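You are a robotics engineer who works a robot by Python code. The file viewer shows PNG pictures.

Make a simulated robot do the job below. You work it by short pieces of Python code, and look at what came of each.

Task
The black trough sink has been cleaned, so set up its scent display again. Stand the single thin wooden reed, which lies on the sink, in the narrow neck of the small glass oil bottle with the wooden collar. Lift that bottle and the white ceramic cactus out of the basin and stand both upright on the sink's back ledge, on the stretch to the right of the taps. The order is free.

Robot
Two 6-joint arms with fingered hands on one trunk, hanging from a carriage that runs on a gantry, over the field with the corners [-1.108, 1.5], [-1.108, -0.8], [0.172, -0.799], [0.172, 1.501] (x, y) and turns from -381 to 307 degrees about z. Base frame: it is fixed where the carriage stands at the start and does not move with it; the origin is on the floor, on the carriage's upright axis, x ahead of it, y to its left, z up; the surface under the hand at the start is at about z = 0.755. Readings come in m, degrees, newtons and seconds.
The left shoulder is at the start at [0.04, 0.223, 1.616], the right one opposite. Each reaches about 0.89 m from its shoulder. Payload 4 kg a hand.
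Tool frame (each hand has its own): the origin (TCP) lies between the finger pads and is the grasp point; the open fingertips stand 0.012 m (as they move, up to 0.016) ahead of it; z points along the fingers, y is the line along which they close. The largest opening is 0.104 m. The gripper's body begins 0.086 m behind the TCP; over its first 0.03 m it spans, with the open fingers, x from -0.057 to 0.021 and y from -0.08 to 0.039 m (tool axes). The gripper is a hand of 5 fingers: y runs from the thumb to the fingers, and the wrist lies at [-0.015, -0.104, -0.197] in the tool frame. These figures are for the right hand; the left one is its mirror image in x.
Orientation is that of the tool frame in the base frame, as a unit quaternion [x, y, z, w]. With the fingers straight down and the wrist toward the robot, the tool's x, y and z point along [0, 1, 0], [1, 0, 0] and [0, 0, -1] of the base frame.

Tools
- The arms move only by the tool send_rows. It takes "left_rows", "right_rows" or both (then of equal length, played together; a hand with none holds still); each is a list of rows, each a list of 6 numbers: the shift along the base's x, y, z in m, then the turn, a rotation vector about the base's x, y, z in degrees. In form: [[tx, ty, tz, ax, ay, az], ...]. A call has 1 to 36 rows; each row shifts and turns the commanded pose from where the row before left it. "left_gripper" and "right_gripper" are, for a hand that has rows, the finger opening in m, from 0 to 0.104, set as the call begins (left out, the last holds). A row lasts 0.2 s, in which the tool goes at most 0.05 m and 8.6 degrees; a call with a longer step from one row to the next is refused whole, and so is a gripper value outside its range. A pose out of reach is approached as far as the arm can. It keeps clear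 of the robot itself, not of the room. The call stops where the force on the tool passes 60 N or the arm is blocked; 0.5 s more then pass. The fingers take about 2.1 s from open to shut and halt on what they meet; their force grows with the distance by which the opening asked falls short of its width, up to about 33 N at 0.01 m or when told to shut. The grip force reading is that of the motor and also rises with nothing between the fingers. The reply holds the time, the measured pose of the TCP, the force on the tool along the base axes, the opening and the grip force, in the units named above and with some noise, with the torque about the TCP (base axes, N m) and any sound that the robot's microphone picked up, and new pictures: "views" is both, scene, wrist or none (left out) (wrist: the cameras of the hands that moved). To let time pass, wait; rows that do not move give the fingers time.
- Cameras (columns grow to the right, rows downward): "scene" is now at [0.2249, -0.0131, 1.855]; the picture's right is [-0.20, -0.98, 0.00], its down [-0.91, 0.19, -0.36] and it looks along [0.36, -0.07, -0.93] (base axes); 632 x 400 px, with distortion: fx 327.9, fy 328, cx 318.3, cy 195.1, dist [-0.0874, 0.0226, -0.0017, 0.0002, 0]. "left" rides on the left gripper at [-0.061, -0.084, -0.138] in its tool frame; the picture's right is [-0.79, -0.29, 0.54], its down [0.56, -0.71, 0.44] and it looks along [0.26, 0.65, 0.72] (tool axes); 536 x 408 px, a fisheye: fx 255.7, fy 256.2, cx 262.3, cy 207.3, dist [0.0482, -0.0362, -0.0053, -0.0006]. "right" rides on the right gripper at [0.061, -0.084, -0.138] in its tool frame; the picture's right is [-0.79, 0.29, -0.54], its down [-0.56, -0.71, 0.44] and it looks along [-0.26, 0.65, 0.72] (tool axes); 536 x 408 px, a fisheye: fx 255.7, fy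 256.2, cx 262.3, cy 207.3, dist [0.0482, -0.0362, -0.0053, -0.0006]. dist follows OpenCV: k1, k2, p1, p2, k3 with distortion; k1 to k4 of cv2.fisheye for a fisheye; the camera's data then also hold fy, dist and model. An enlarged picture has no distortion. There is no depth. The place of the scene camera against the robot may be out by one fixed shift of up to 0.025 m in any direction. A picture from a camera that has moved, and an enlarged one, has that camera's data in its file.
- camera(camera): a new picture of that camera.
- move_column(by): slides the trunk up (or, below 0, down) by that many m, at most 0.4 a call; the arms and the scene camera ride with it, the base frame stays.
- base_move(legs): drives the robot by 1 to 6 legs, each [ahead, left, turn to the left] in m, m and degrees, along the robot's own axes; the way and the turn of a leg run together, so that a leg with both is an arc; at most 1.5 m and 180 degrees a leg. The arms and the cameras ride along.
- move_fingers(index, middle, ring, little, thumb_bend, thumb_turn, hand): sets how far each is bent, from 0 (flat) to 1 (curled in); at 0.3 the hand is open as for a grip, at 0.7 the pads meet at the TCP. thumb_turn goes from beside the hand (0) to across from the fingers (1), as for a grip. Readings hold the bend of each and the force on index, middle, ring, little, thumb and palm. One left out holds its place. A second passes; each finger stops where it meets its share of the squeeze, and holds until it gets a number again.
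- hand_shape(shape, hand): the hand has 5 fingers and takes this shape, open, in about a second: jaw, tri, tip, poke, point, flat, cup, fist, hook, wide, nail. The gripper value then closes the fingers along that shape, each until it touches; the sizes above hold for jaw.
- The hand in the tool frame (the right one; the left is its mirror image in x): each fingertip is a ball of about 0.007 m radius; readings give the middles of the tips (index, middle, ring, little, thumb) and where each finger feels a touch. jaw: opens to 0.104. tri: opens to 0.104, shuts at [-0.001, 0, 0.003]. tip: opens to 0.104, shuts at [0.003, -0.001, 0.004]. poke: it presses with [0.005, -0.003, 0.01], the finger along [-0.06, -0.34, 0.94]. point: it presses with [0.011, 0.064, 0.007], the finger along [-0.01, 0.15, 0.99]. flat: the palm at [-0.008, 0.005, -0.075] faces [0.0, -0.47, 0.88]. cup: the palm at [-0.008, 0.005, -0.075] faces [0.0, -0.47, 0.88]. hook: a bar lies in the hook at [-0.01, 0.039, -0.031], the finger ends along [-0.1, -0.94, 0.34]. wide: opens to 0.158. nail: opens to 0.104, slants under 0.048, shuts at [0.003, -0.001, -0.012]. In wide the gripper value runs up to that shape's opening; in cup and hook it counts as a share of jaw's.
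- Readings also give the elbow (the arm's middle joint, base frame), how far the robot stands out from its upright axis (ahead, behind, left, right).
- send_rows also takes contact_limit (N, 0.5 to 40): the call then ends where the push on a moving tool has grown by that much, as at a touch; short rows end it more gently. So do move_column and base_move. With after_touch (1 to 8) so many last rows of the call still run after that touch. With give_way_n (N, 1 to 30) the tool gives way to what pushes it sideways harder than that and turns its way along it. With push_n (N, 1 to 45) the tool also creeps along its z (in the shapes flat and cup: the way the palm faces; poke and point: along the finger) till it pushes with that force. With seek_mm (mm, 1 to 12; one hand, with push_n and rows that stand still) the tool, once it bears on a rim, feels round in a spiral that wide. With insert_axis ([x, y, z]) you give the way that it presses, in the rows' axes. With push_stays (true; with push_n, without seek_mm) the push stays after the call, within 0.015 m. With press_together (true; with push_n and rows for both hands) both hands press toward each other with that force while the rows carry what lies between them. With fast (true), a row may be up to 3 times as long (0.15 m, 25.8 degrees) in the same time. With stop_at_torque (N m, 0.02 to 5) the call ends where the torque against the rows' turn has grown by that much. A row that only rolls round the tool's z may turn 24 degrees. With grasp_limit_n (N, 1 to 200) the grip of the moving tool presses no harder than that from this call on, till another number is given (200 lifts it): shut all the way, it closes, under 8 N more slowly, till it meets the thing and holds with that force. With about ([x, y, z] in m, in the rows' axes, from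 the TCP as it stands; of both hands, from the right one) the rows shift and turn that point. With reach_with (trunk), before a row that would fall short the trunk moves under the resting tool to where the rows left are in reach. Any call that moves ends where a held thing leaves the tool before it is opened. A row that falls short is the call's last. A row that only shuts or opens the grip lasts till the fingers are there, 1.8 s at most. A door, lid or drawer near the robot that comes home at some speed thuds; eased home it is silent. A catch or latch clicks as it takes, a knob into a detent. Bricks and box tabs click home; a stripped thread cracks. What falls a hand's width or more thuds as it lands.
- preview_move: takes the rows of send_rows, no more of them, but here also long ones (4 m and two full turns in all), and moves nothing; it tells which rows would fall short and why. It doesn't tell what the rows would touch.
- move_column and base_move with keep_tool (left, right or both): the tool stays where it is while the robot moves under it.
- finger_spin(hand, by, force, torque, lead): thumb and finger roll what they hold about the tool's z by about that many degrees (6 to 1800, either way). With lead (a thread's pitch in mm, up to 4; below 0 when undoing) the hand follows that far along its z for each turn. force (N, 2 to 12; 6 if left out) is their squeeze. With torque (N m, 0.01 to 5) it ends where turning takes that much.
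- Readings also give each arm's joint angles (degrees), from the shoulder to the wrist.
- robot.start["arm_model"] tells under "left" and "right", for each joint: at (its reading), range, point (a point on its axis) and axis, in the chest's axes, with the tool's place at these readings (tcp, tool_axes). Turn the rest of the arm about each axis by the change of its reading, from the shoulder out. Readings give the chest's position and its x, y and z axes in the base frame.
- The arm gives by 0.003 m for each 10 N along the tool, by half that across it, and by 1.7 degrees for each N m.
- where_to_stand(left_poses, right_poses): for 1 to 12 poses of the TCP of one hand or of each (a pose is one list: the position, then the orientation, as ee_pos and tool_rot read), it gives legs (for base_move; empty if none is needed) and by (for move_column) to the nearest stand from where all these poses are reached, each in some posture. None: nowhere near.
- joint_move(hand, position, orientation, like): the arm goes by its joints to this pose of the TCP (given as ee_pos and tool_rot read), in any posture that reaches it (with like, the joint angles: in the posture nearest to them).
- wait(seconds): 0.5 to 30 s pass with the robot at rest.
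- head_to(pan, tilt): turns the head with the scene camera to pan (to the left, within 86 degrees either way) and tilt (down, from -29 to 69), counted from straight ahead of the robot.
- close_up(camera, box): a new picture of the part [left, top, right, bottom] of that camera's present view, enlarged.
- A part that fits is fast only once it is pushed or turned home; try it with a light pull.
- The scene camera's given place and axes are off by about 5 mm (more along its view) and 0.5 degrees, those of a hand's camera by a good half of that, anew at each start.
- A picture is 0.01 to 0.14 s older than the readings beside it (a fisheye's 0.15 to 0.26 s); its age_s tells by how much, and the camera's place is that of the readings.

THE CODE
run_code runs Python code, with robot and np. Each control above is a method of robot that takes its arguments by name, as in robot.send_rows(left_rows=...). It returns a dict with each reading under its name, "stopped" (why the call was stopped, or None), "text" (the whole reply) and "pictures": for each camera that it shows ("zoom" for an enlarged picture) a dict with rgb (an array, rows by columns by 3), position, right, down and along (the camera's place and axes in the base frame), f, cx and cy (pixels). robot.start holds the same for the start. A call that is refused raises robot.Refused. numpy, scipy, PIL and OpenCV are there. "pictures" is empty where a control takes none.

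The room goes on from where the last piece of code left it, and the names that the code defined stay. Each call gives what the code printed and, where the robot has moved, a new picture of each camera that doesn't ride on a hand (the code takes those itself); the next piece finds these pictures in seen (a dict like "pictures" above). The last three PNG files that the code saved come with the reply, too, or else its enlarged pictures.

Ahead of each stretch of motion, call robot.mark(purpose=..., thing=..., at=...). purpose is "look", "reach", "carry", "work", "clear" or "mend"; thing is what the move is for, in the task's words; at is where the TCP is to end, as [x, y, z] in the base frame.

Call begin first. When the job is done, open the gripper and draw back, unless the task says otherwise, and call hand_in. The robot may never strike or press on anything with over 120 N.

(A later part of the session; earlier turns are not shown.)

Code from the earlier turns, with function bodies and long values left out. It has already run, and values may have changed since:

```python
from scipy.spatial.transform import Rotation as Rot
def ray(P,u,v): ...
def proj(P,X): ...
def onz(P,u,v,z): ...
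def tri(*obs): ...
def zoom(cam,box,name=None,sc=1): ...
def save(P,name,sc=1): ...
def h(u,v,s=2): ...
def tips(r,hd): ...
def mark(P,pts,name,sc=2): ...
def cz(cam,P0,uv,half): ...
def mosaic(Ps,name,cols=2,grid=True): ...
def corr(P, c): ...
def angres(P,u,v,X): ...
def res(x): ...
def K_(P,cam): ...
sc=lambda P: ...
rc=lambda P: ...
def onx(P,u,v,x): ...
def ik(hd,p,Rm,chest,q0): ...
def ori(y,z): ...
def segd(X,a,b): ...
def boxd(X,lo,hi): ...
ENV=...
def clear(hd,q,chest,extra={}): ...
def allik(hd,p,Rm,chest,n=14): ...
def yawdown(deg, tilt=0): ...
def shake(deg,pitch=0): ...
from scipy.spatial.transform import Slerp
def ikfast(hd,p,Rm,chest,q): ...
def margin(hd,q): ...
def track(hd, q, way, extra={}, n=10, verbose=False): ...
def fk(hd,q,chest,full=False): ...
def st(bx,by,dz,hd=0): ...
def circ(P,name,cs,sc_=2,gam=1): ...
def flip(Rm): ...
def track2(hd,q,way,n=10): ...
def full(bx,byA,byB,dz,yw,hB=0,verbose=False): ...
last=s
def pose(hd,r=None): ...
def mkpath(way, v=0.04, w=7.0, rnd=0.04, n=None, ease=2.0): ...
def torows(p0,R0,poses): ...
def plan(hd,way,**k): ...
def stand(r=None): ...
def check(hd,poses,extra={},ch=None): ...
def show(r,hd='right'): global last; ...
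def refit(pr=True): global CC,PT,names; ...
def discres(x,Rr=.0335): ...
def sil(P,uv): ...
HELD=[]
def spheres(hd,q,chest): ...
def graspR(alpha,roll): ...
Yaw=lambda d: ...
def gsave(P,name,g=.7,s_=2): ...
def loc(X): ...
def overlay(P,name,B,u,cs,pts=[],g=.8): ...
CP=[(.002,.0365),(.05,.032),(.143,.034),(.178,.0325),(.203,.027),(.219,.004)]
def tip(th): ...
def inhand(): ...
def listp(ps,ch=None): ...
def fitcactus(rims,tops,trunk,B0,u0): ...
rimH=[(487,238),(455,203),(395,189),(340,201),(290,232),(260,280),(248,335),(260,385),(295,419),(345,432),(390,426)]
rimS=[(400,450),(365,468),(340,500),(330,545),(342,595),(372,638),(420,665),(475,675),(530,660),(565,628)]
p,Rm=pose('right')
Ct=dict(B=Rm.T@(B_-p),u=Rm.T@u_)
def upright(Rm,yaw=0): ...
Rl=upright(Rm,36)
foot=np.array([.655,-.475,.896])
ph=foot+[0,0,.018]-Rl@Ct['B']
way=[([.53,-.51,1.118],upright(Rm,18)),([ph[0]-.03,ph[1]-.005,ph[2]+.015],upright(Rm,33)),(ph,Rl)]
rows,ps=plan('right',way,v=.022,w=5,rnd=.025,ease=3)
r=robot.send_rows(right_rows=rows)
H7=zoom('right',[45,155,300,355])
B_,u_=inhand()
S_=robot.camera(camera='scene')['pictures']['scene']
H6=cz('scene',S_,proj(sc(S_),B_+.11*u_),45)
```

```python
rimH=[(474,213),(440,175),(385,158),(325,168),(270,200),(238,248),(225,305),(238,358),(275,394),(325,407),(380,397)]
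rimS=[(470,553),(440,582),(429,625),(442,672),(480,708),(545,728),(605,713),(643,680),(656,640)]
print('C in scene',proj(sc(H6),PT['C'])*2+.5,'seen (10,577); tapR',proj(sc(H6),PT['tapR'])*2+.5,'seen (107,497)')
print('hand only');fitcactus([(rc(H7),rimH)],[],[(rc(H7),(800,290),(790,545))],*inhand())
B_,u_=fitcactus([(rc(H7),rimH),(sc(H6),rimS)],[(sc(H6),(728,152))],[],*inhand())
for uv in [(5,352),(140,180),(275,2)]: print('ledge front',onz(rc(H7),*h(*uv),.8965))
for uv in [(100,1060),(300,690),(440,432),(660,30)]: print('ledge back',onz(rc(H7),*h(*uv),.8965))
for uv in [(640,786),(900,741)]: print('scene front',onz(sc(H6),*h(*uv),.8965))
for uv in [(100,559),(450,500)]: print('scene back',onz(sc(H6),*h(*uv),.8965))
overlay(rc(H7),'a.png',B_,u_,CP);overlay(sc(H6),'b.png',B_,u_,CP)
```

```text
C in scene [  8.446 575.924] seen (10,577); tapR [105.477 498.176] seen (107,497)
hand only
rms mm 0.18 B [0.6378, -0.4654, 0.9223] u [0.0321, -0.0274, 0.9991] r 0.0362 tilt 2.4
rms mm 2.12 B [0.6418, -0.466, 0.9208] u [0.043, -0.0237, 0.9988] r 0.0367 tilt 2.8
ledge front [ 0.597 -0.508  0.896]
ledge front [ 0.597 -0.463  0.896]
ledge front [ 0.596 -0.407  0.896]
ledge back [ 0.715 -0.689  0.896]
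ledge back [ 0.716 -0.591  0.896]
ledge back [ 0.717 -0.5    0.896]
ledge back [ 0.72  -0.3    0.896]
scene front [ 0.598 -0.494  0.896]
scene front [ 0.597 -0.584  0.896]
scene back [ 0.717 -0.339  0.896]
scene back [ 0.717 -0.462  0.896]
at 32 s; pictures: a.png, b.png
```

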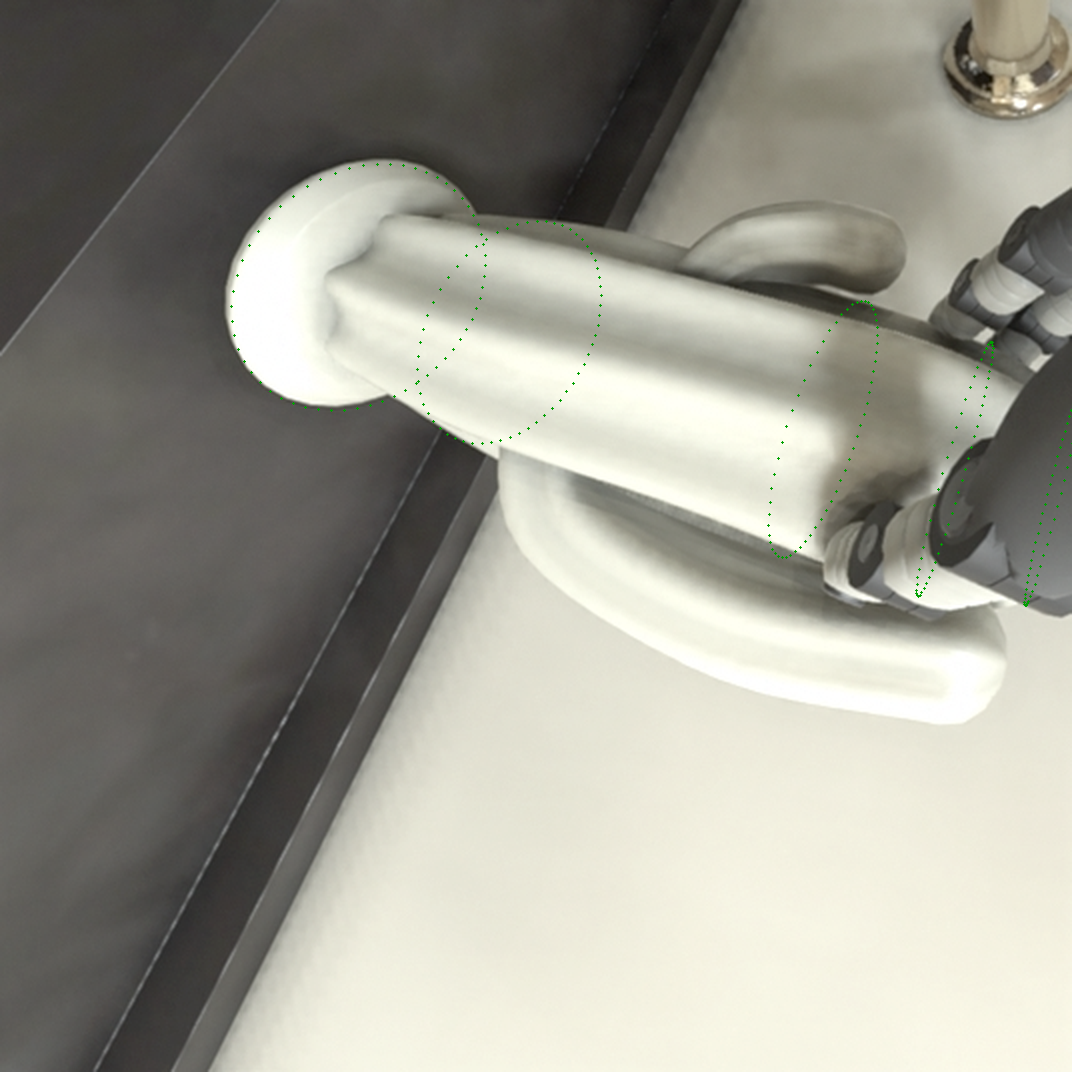

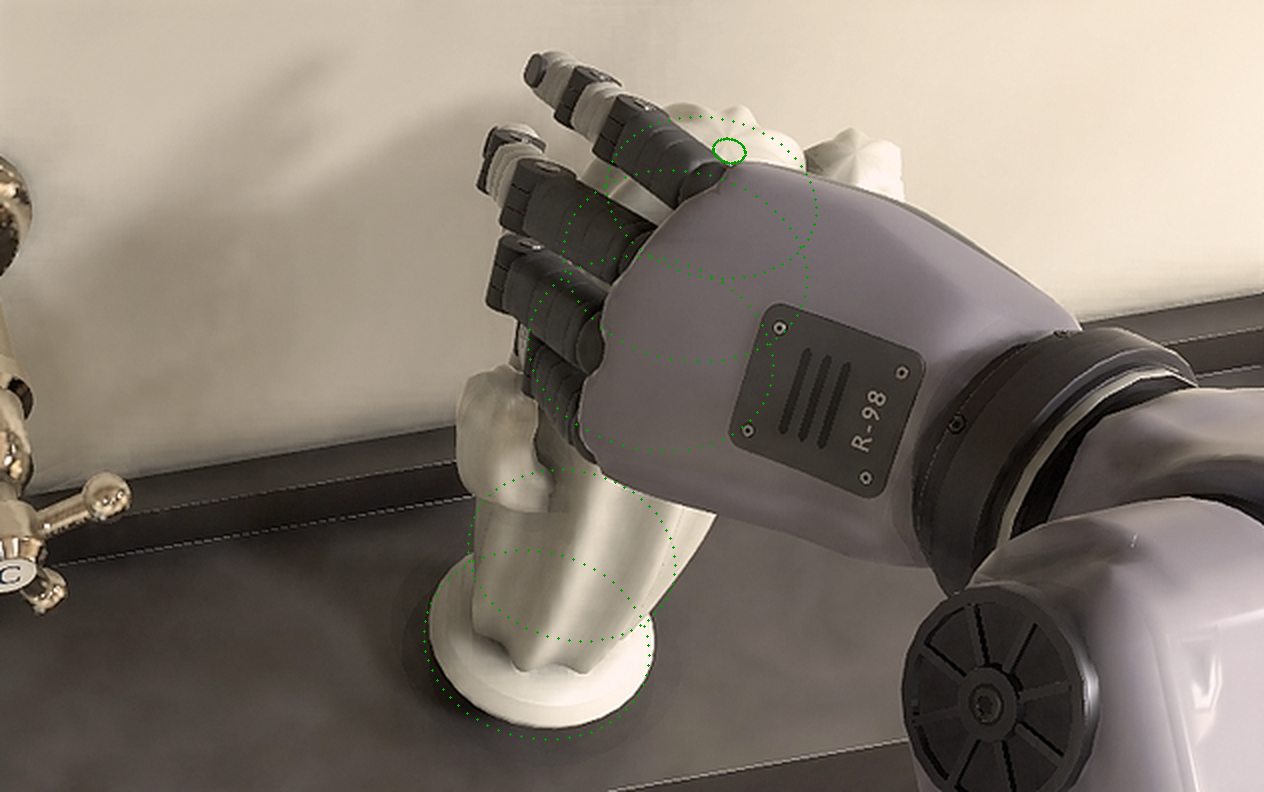

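```python
p,Rm=pose('right'); B_=np.array([.643,-.466,.919]);u_=np.array([.036,-.025,1.]);u_/=np.linalg.norm(u_)
Ct=dict(B=Rm.T@(B_-p),u=Rm.T@u_); Rl=upright(Rm)
pa=np.array([.655,-.470,.906])-Rl@Ct['B']; print(pa)
poses=mkpath([(p,Rm),(pa,Rl)],n=5,ease=1.2,v=.005)+[(pa-[0,0,.0015*k],Rl) for k in range(1,13)]
rows=torows(p,Rm,poses); check('right',poses)
robot.mark(purpose='carry',thing='white ceramic cactus',at=[round(float(v),3) for v in pa-[0,0,.01]])
r=robot.send_rows(right_rows=rows,contact_limit=3.5); show(r); print(r['right_fingertips'])
H7=zoom('right',[45,155,300,355]); B_,u_=inhand(); S_=robot.camera(camera='scene')['pictures']['scene'];print(B_)
H6=cz('scene',S_,proj(sc(S_),B_+.11*u_),45)
overlay(rc(H7),'a.png',*inhand(),CP);overlay(sc(H6),'b.png',*inhand(),CP)
```

```text
[ 0.643 -0.473  1.084]
right 17 rows; margin 37 max step 1 err 0.0001 (-0.013, 'held', 'ledge') end q [ 12.  14.   0.  98.  37. -47. -93.]
stopped stopped in row 9 (right hand): the force on the tool changed by as much as was asked; the commanded pose now lies on the row's line, as far along as the tool got t 34.3
  ee_pos [0.6428, -0.4719, 1.0779]
  tool_rot [0.157, 0.857, -0.092, 0.483]
  ft_force [-0.7, -0.6, -1.6]
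  wrist_torque [0.05, 0.02, 0.0]
  opening 0.054
  grip_force 15.2
  shape fingers
  bend [0.42, 0.4, 0.3, 0.3, 0.36, 0.95]
  finger forces [9.2, 5.8, 0.0, 0.1, 14.6, 0.1]
  joint angles [12.2, 14.3, 0.0, 99.6, 36.0, -49.1, -91.7]
  base [0.0019, -0.1524, 0.5] [0.0029, -0.1532, 1.4478]
  | right_touch: [[0.0083, 0.0363, 0.009], [-0.0087, 0.038, 0.0104], -, -, [0.0064, -0.0244, 0.0077]]
  | right joints allow a turn about the tool's z of: [50.0, -100.0]
  | stopped in row 9 (right hand): the force on the tool changed by as much as was asked; the commanded pose now lies on the row's line, as far along as the tool got
[[0.0091, 0.0411, 0.0071], [-0.0101, 0.0427, 0.0103], [-0.0312, 0.0589, -0.0002], [-0.0552, 0.0556, -0.0179], [0.0075, -0.0284, 0.0072]]
[ 0.654 -0.469  0.9  ]
at 34 s; pictures: scene, a.png, b.png
```

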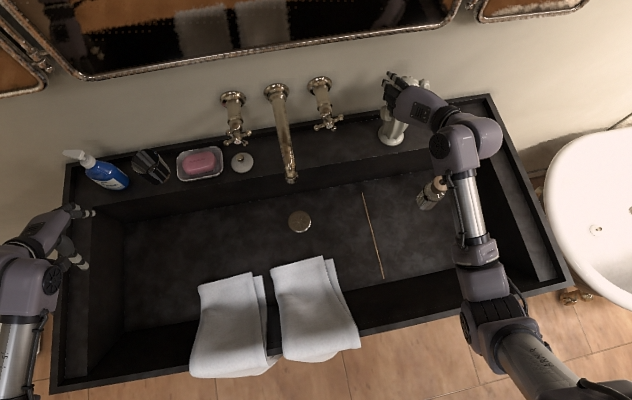

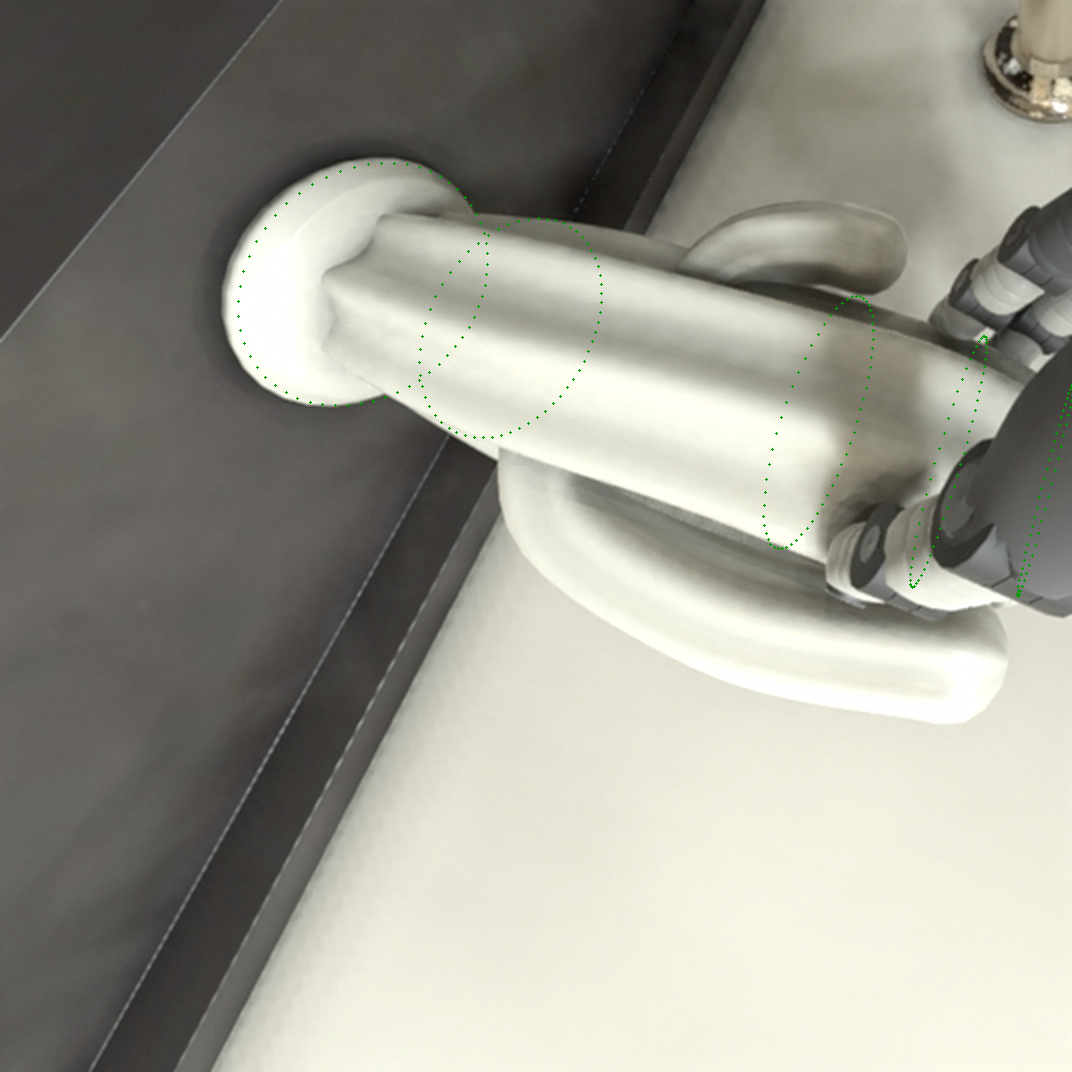

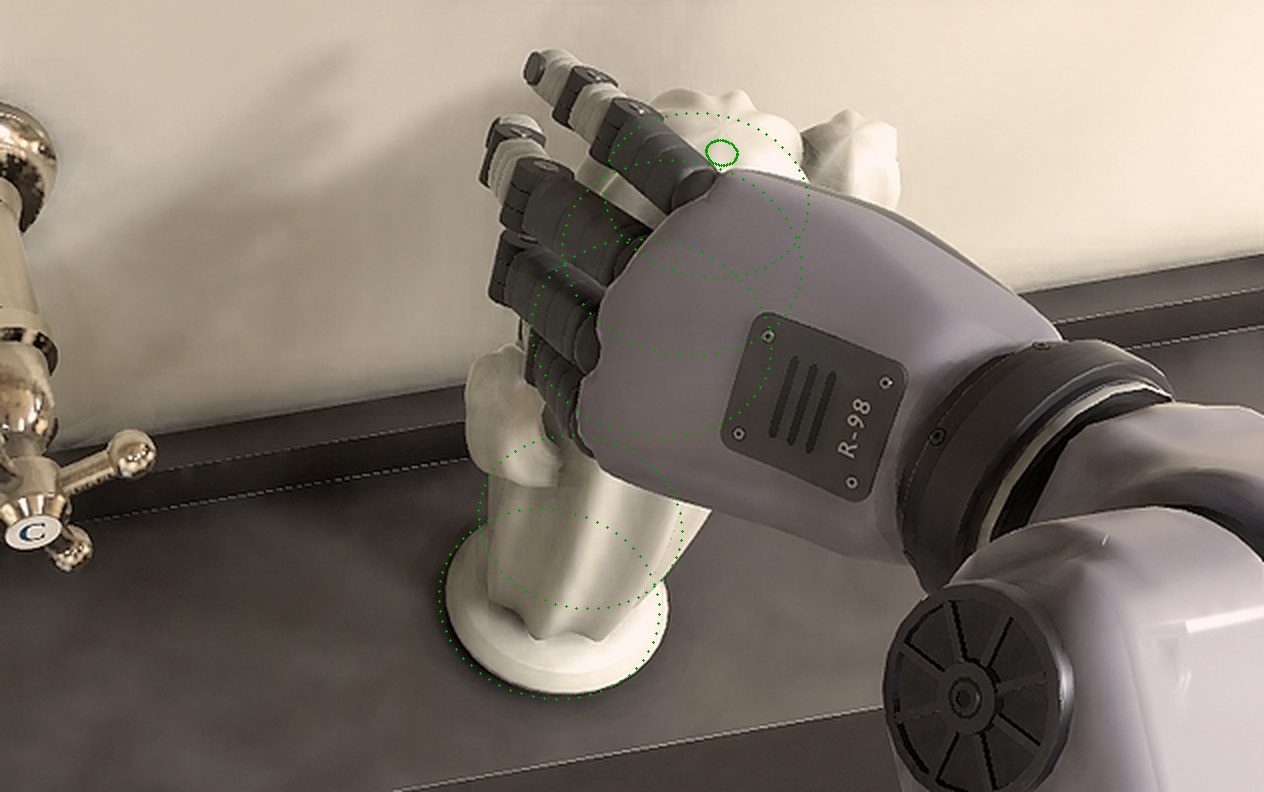

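```python
r=robot.send_rows(right_rows=[[0,0,-.0012,0,0,0],[0]*6]); show(r)
if -2.0<r['right_ft_force'][2]<8:
    robot.mark(purpose='clear',thing='white ceramic cactus',at=[.56,-.445,1.14])
    r=robot.move_fingers(index=.3,middle=.3,thumb_bend=.3,hand='right'); show(r); print(r['right_fingertips'])
H7=zoom('right',[45,155,300,375]); B_,u_=inhand(); S_=robot.camera(camera='scene')['pictures']['scene'];print(B_)
H6=cz('scene',S_,proj(sc(S_),B_+.11*u_),45)
overlay(rc(H7),'a.png',*inhand(),CP);overlay(sc(H6),'b.png',*inhand(),CP)
```

```text
stopped None t 34.8
  ee_pos [0.6426, -0.4719, 1.0778]
  tool_rot [0.157, 0.857, -0.092, 0.483]
  ft_force [-1.4, -0.1, -1.2]
  wrist_torque [0.05, 0.05, 0.0]
  opening 0.054
  grip_force 14.4
  shape fingers
  bend [0.42, 0.4, 0.3, 0.3, 0.36, 0.95]
  finger forces [9.3, 6.0, 0.1, 0.1, 14.9, 0.1]
  joint angles [12.2, 14.3, 0.0, 99.6, 36.0, -49.0, -91.7]
  base [0.0019, -0.1524, 0.5] [0.0029, -0.1532, 1.4479]
  | right_touch: [[0.0081, 0.037, 0.0089], [-0.0086, 0.038, 0.0117], -, -, [0.0057, -0.0242, 0.0084]]
  | right joints allow a turn about the tool's z of: [50.0, -100.0]
stopped None t 36.8
  ee_pos [0.6428, -0.473, 1.0768]
  tool_rot [0.158, 0.856, -0.092, 0.483]
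  ft_force [-0.2, 0.4, 0.1]
  wrist_torque [-0.04, 0.02, -0.02]
  opening 0.0988
  grip_force 0.0
  shape fingers
  bend [0.32, 0.3, 0.3, 0.3, 0.3, 0.98]
  finger forces [0.0, 0.1, 0.0, 0.0, 0.1, 0.0]
  joint angles [12.2, 14.4, 0.0, 99.4, 36.1, -48.7, -92.0]
  base [0.0019, -0.1524, 0.5] [0.003, -0.1534, 1.4479]
[[0.0105, 0.0535, 0.0036], [-0.0103, 0.059, 0.0042], [-0.0312, 0.0589, -0.0002], [-0.0552, 0.0556, -0.0179], [0.0004, -0.0588, 0.0018]]
[ 0.654 -0.47   0.899]
at 37 s; pictures: scene, a.png, b.png
```

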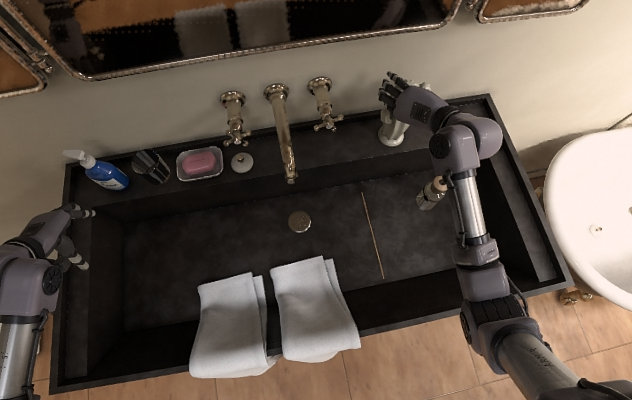

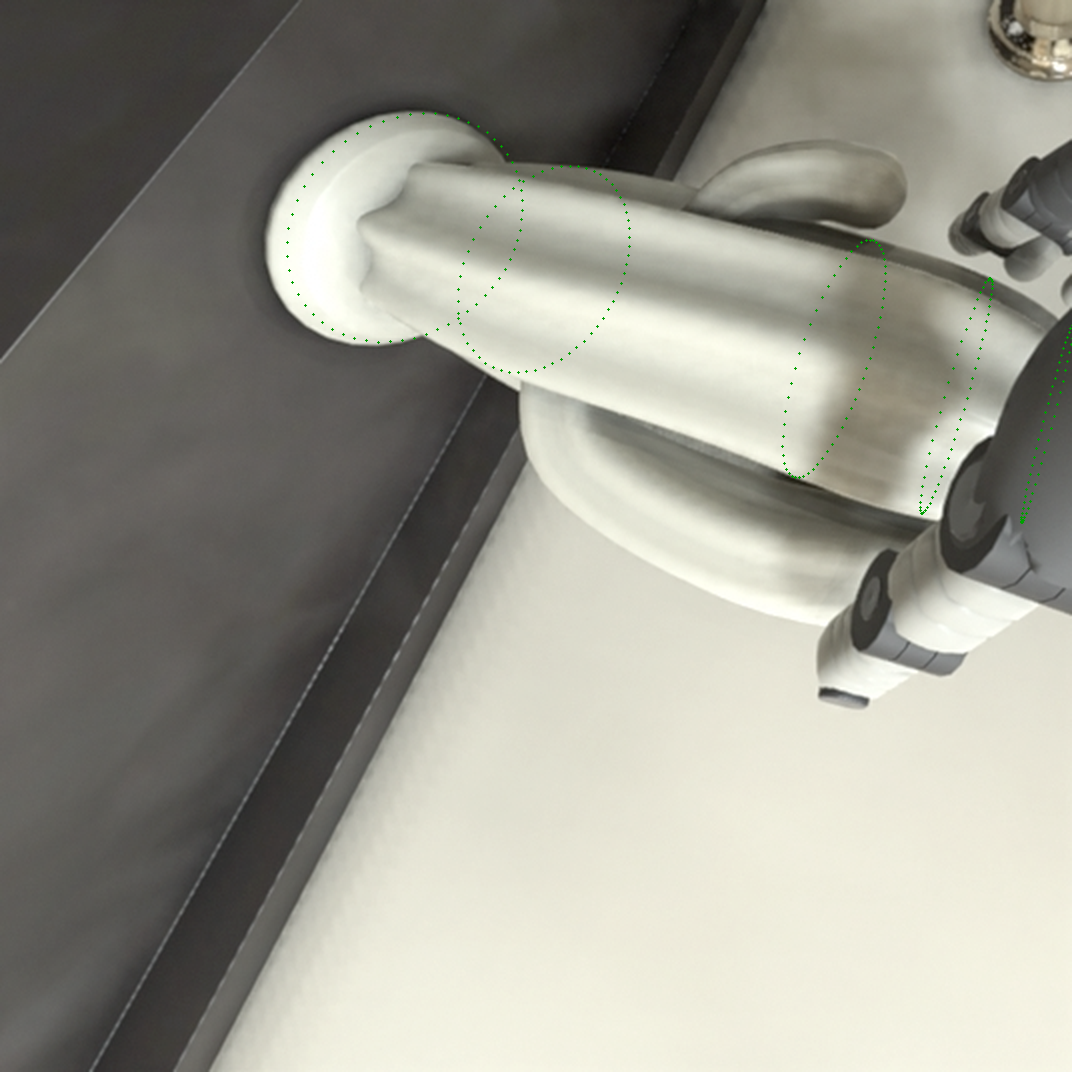

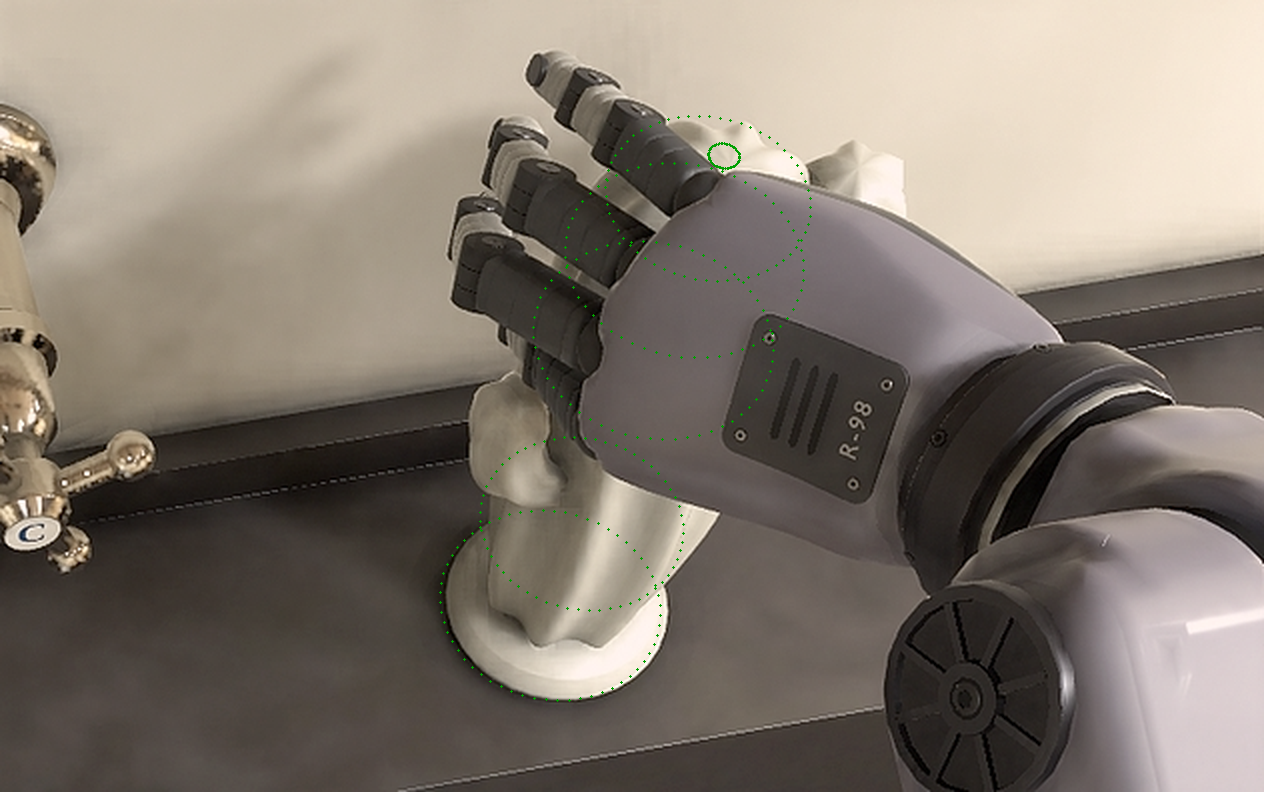

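```python
HELD[:]=[]
CF=np.array([.653,-.471,.8965])
ENV['cactus']=lambda X:min(segd(X,CF+[0,0,.03],CF+[0,0,.187])-.035,segd(X,CF+[0,-.048,.1],CF+[0,-.043,.19])-.016,segd(X,CF+[0,.048,.11],CF+[0,.048,.143])-.014)
MO=PT['mouth'].copy()
botenv={'bottle':lambda X:min(segd(X,[MO[0],MO[1],.78],[MO[0],MO[1],.84])-.03,segd(X,[MO[0],MO[1],.84],[MO[0],MO[1],.893])-.023)}
p,Rm=pose('right'); Rb=yawdown(-40)
sl=Slerp([0,1],Rot.from_matrix([Rm,Rb]))
p1=p-.085*Rm[:,2]
posesA=mkpath([(p,Rm),(p1,Rm),([.515,-.475,1.11],sl(.3).as_matrix()),([MO[0],MO[1]+.01,1.02],sl(.85).as_matrix()),([MO[0],MO[1],.965],Rb)],v=.025,w=7,rnd=.02,ease=2.5)
q=np.array(last['right_joint angles'])
for p_,R_ in posesA:
    q,_=ikfast('right',p_,R_,stand(),q); print(p_,q.round(0),clear('right',q,stand(),botenv)[0])
rows=torows(p,Rm,posesA); print(np.abs(np.array(rows)).max(0)); print(robot.preview_move(right_rows=rows)['text'])
```

```text
[ 0.637 -0.471  1.08 ] [ 11.  15.   0. 101.  36. -49. -91.] (0.009, 'fing', 'cactus')
[ 0.624 -0.466  1.089] [  9.  14.   0. 105.  34. -51. -89.] (0.016, 'fing', 'cactus')
[ 0.605 -0.458  1.102] [  7.  14.   0. 111.  32. -53. -86.] (0.03, 'fing', 'cactus')
[ 0.585 -0.451  1.113] [  4.  14.   0. 116.  30. -55. -84.] (0.047, 'fing', 'cactus')
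[ 0.57  -0.45   1.119] [  2.  13.   0. 119.  27. -56. -79.] (0.056, 'fing', 'cactus')
[ 0.558 -0.455  1.118] [  0.  12.   0. 121.  21. -55. -71.] (0.054, 'fing', 'cactus')
[ 0.547 -0.46   1.116] [ -1.  10.   0. 122.  16. -55. -64.] (0.052, 'fing', 'cactus')
[ 0.535 -0.466  1.114] [ -3.   9.   0. 123.  11. -55. -56.] (0.051, 'fing', 'cactus')
[ 0.524 -0.471  1.111] [ -4.   8.   0. 124.   6. -55. -48.] (0.053, 'fing', 'cactus')
[ 0.515 -0.477  1.107] [ -5.   7.   0. 124.   2. -56. -41.] (0.054, 'fing', 'cactus')
[ 0.511 -0.485  1.098] [ -5.   6.   0. 123.  -3. -56. -33.] (0.052, 'fing', 'cactus')
[ 0.507 -0.493  1.089] [ -5.   6.   0. 121.  -6. -56. -25.] (0.051, 'fing', 'cactus')
[ 0.504 -0.502  1.08 ] [ -5.   7.   0. 120.  -9. -57. -17.] (0.052, 'fing', 'cactus')
[ 0.5  -0.51  1.07] [ -4.   7.   0. 118. -12. -59. -10.] (0.055, 'fing', 'cactus')
[ 0.497 -0.518  1.061] [ -4.   8.   0. 116. -14. -61.  -2.] (0.061, 'fing', 'cactus')
[ 0.493 -0.526  1.051] [ -3.   9.   0. 115. -15. -63.   5.] (0.067, 'fing', 'cactus')
[ 0.49  -0.534  1.042] [ -3.  10.   0. 113. -15. -65.  12.] (0.075, 'fing', 'cactus')
[ 0.486 -0.542  1.033] [ -2.  11.   0. 111. -15. -68.  19.] (0.084, 'fing', 'cactus')
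[ 0.483 -0.55   1.022] [ -1.  12.   0. 109. -14. -70.  26.] (0.093, 'fing', 'cactus')
[ 0.481 -0.556  1.006] [ -1.  13.   0. 106. -13. -71.  32.] (0.092, 'fing', 'bottle')
[ 0.481 -0.56   0.985] [  0.  13.   0. 102. -13. -72.  39.] (0.076, 'fing', 'bottle')
[ 0.481 -0.562  0.971] [  1.  14.   0.  99. -12. -72.  43.] (0.065, 'fing', 'bottle')
[ 0.481 -0.563  0.965] [  1.  14.   0.  98. -11. -72.  44.] (0.06, 'fing', 'bottle')
[0.02  0.008 0.021 3.779 0.957 5.622]
every row is in reach
right fingertips at the last pose, as now bent (base frame): [[0.529, -0.59, 0.961], [0.52, -0.609, 0.961], [0.507, -0.625, 0.965], [0.488, -0.64, 0.983], [0.436, -0.525, 0.964]]
at 37 s; pictures: scene
```

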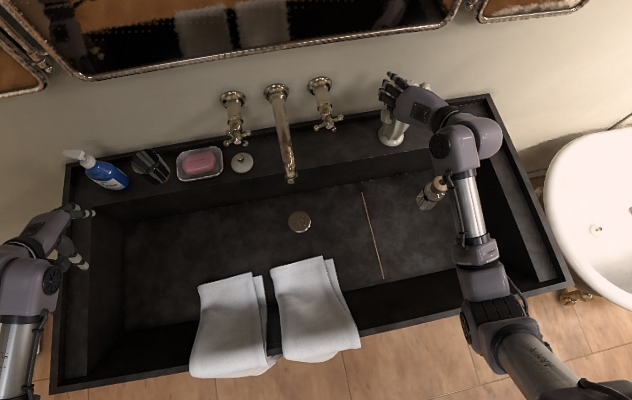

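```python
p1=p-.08*Rm[:,2]
robot.mark(purpose='clear',thing='white ceramic cactus',at=[round(float(v),3) for v in p1])
rows,ps=plan('right',[(p1,Rm)],v=.022,ease=1.8)
r=robot.send_rows(right_rows=rows); show(r)
if not r['stopped']:
    robot.mark(purpose='reach',thing='small glass oil bottle',at=[.481,-.563,.899])
    rows,ps=plan('right',[([.515,-.475,1.105],sl(.3).as_matrix()),([MO[0],MO[1]+.012,1.02],sl(.85).as_matrix()),([MO[0],MO[1],.965],Rb)],v=.028,w=7.5,rnd=.02,ease=2); check('right',ps,botenv)
    r=robot.send_rows(right_rows=rows,right_gripper=.082,grasp_limit_n=30); show(r); print(r['right_fingertips'])
    R7=robot.camera(camera='right')['pictures']['right']; gsave(R7,'a.png')
    J1=cz('right',R7,proj(rc(R7),MO-[0,0,.04]),60); circ(rc(J1),'b.png',[([MO[0],MO[1],z],r_) for z,r_ in [(.913,.0095),(.905,.022),(.877,.0205),(.758,.029)]])
```

```text
stopped None t 38.2
  ee_pos [0.5786, -0.4474, 1.1194]
  tool_rot [0.158, 0.856, -0.092, 0.483]
  ft_force [0.6, -0.8, 0.6]
  wrist_torque [-0.02, -0.03, 0.02]
  opening 0.0987
  grip_force 0.0
  shape fingers
  bend [0.32, 0.3, 0.3, 0.3, 0.3, 0.98]
  finger forces [0.0, 0.1, 0.0, 0.0, 0.0, 0.0]
  joint angles [3.3, 13.6, 0.0, 118.0, 29.4, -56.2, -83.3]
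  base [0.0019, -0.1524, 0.5] [0.003, -0.1533, 1.4479]
  | right joints allow a turn about the tool's z of: [50.0, -100.0]
right 18 rows; margin 20 max step 8 err 0.0 (0.048, 'fing', 'cactus') end q [  1.  14.   0.  98. -11. -72.  44.]
stopped None t 42.3
  ee_pos [0.4822, -0.564, 0.9643]
  tool_rot [0.907, 0.422, -0.001, -0.002]
  ft_force [-0.1, -0.8, 0.4]
  wrist_torque [0.0, -0.01, -0.01]
  opening 0.0826
  grip_force 0.1
  shape jaw
  bend [0.38, 0.38, 0.38, 0.39, 0.38, 0.99]
  finger forces [0.1, 0.0, 0.1, 0.0, 0.1, 0.0]
  joint angles [1.7, 13.6, 0.0, 98.0, -11.4, -72.3, 44.3]
  base [0.0019, -0.1524, 0.5] [0.003, -0.1533, 1.4479]
  | right joints allow a turn about the tool's z of: [100.0, -150.0]
[[0.0098, 0.0486, 0.0045], [-0.0104, 0.0475, 0.0043], [-0.0299, 0.0486, 0.0], [-0.0532, 0.0466, -0.0141], [-0.0004, -0.0492, 0.0026]]
at 42 s; pictures: scene, a.png, b.png
```

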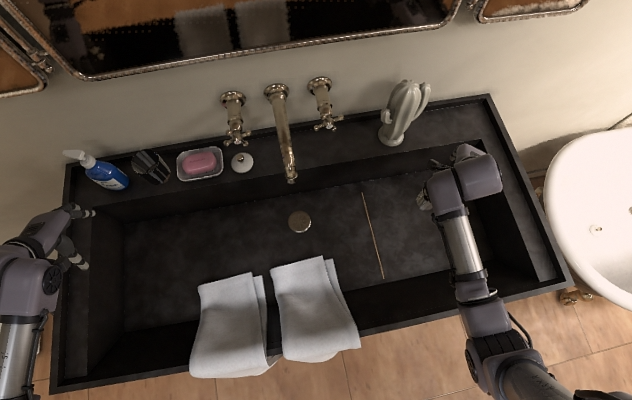

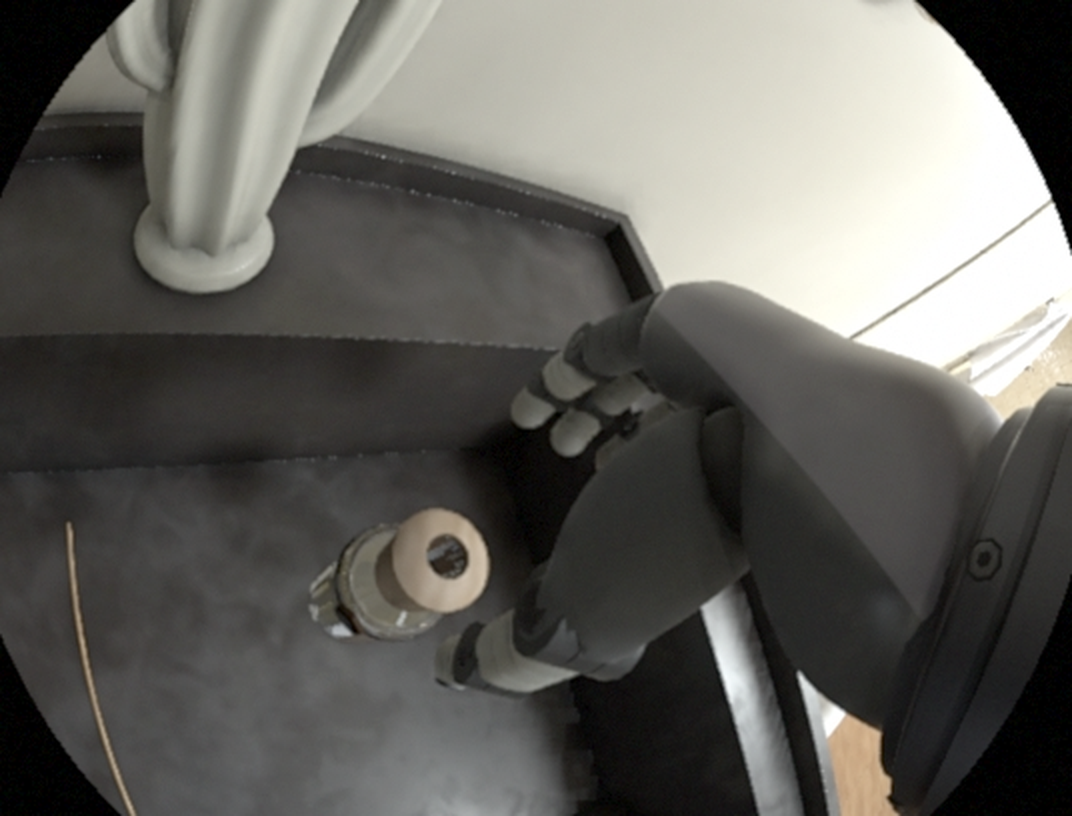

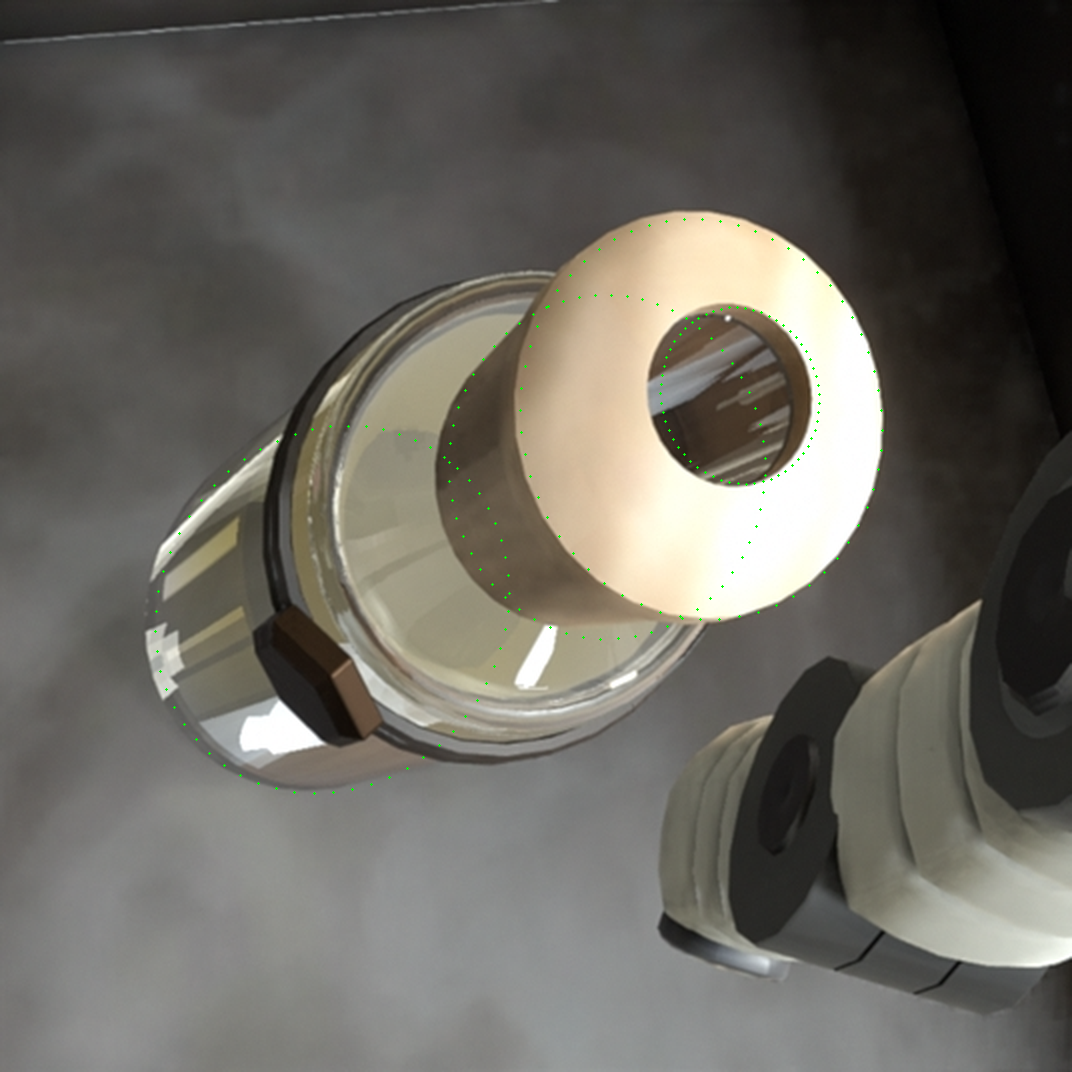

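```python
rows,ps=plan('right',[([.4815,-.5630,.898],Rb)],v=.014,ease=2.2); check('right',ps,botenv)
r=robot.send_rows(right_rows=rows); show(r)
R8=robot.camera(camera='right')['pictures']['right']
J2=cz('right',R8,proj(rc(R8),MO-[0,0,.04]),80); circ(rc(J2),'b.png',[([MO[0],MO[1],z],r_) for z,r_ in [(.913,.0095),(.905,.022),(.877,.0205),(.758,.029)]])
```

```text
right 7 rows; margin 34 max step 2 err 0.0001 (0.024, 'fing', 'bottle') end q [  1.  11.   0.  86. -15. -60.  47.]
stopped None t 44.0
  ee_pos [0.4816, -0.561, 0.8975]
  tool_rot [0.906, 0.423, -0.001, 0.0]
  ft_force [-0.4, 0.1, 0.3]
  wrist_torque [-0.02, 0.01, 0.02]
  opening 0.0826
  grip_force 0.0
  shape jaw
  bend [0.38, 0.38, 0.38, 0.39, 0.38, 0.99]
  finger forces [0.0, 0.1, 0.0, 0.0, 0.1, 0.1]
  joint angles [1.5, 11.1, 0.0, 86.0, -15.2, -60.3, 47.3]
  base [0.0019, -0.1524, 0.5] [0.003, -0.1532, 1.4479]
  | right joints allow a turn about the tool's z of: [120.0, -150.0]
at 44 s; pictures: scene, b.png
```

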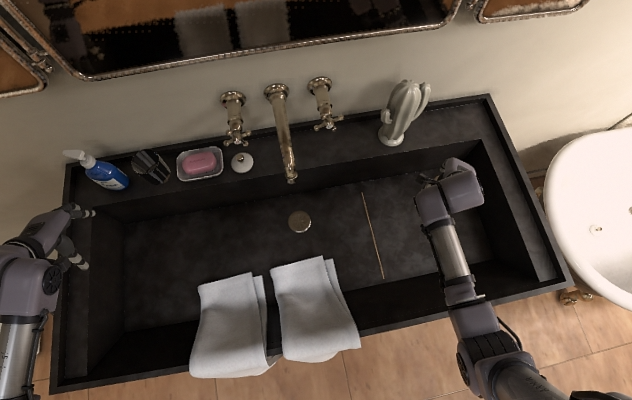

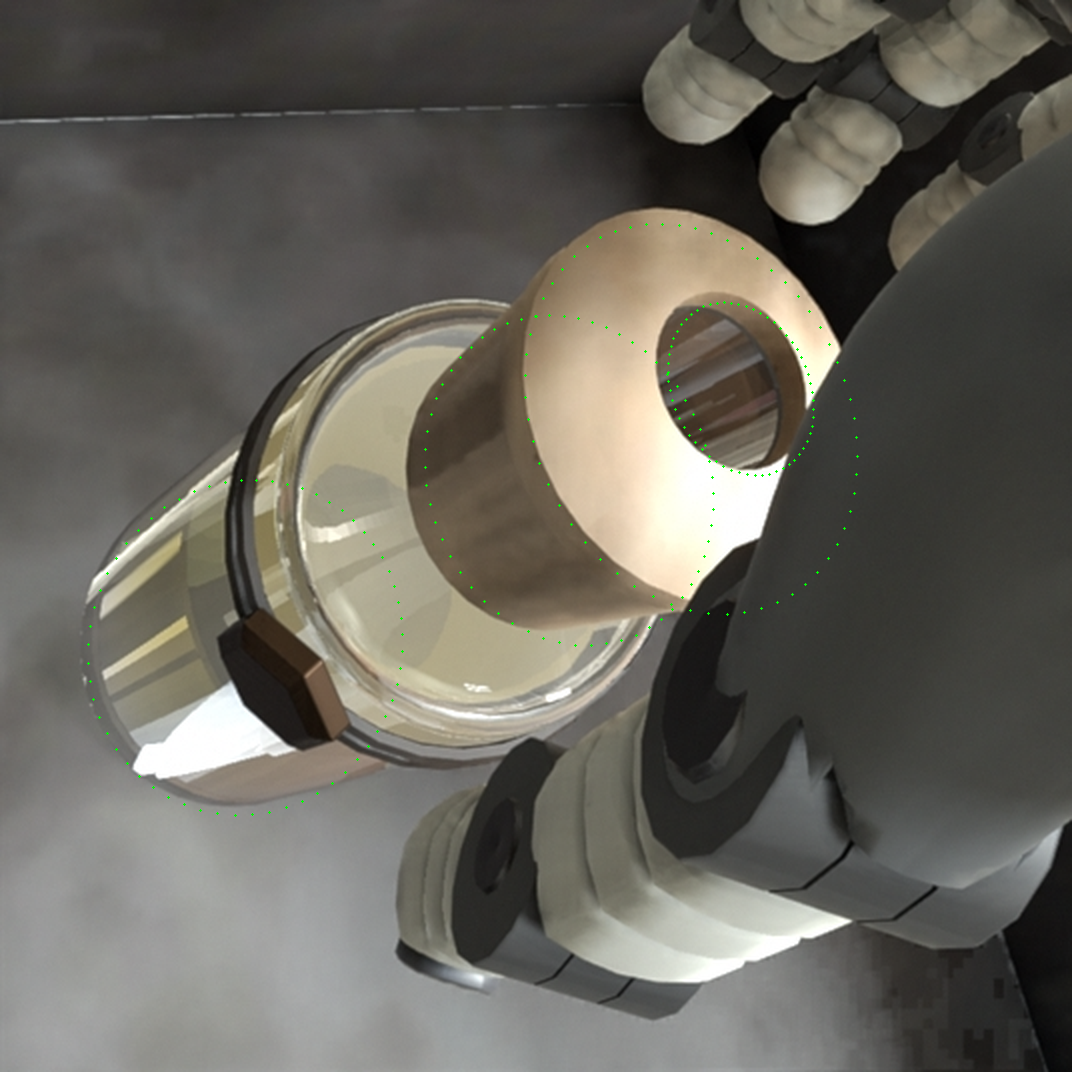

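```python
r=robot.send_rows(right_rows=[[.0008,-.0022,0,0,0,0]]+[[0]*6]*6,right_gripper=0,grasp_limit_n=22); show(r); print(r['right_fingertips'])
R8=robot.camera(camera='right')['pictures']['right']
J2=cz('right',R8,proj(rc(R8),MO-[0,0,.04]),80); circ(rc(J2),'b.png',[([MO[0],MO[1],z],r_) for z,r_ in [(.913,.0095),(.905,.022),(.877,.0205),(.758,.029)]])
```

```text
stopped None t 45.9
  ee_pos [0.4833, -0.5643, 0.8982]
  tool_rot [0.906, 0.423, -0.001, 0.0]
  ft_force [0.7, -0.6, -0.1]
  wrist_torque [0.0, -0.01, 0.01]
  opening 0.0355
  grip_force 0.1
  shape jaw
  bend [0.57, 0.58, 0.58, 0.59, 0.55, 1.0]
  finger forces [0.8, 0.5, 0.1, 0.0, 0.5, 0.0]
  joint angles [1.7, 11.4, 0.0, 85.8, -14.8, -60.3, 47.2]
  base [0.0019, -0.1524, 0.5] [0.0031, -0.1533, 1.4479]
  | right_touch: [[0.0058, 0.018, 0.0038], [-0.0094, 0.0156, 0.0036], -, -, [-0.0006, -0.0208, 0.0029]]
  | right joints allow a turn about the tool's z of: [120.0, -150.0]
[[0.0081, 0.0239, 0.0041], [-0.0105, 0.0222, 0.0039], [-0.0282, 0.0226, -0.0004], [-0.0477, 0.0224, -0.0124], [0.0002, -0.0275, 0.003]]
at 46 s; pictures: scene, b.png
```

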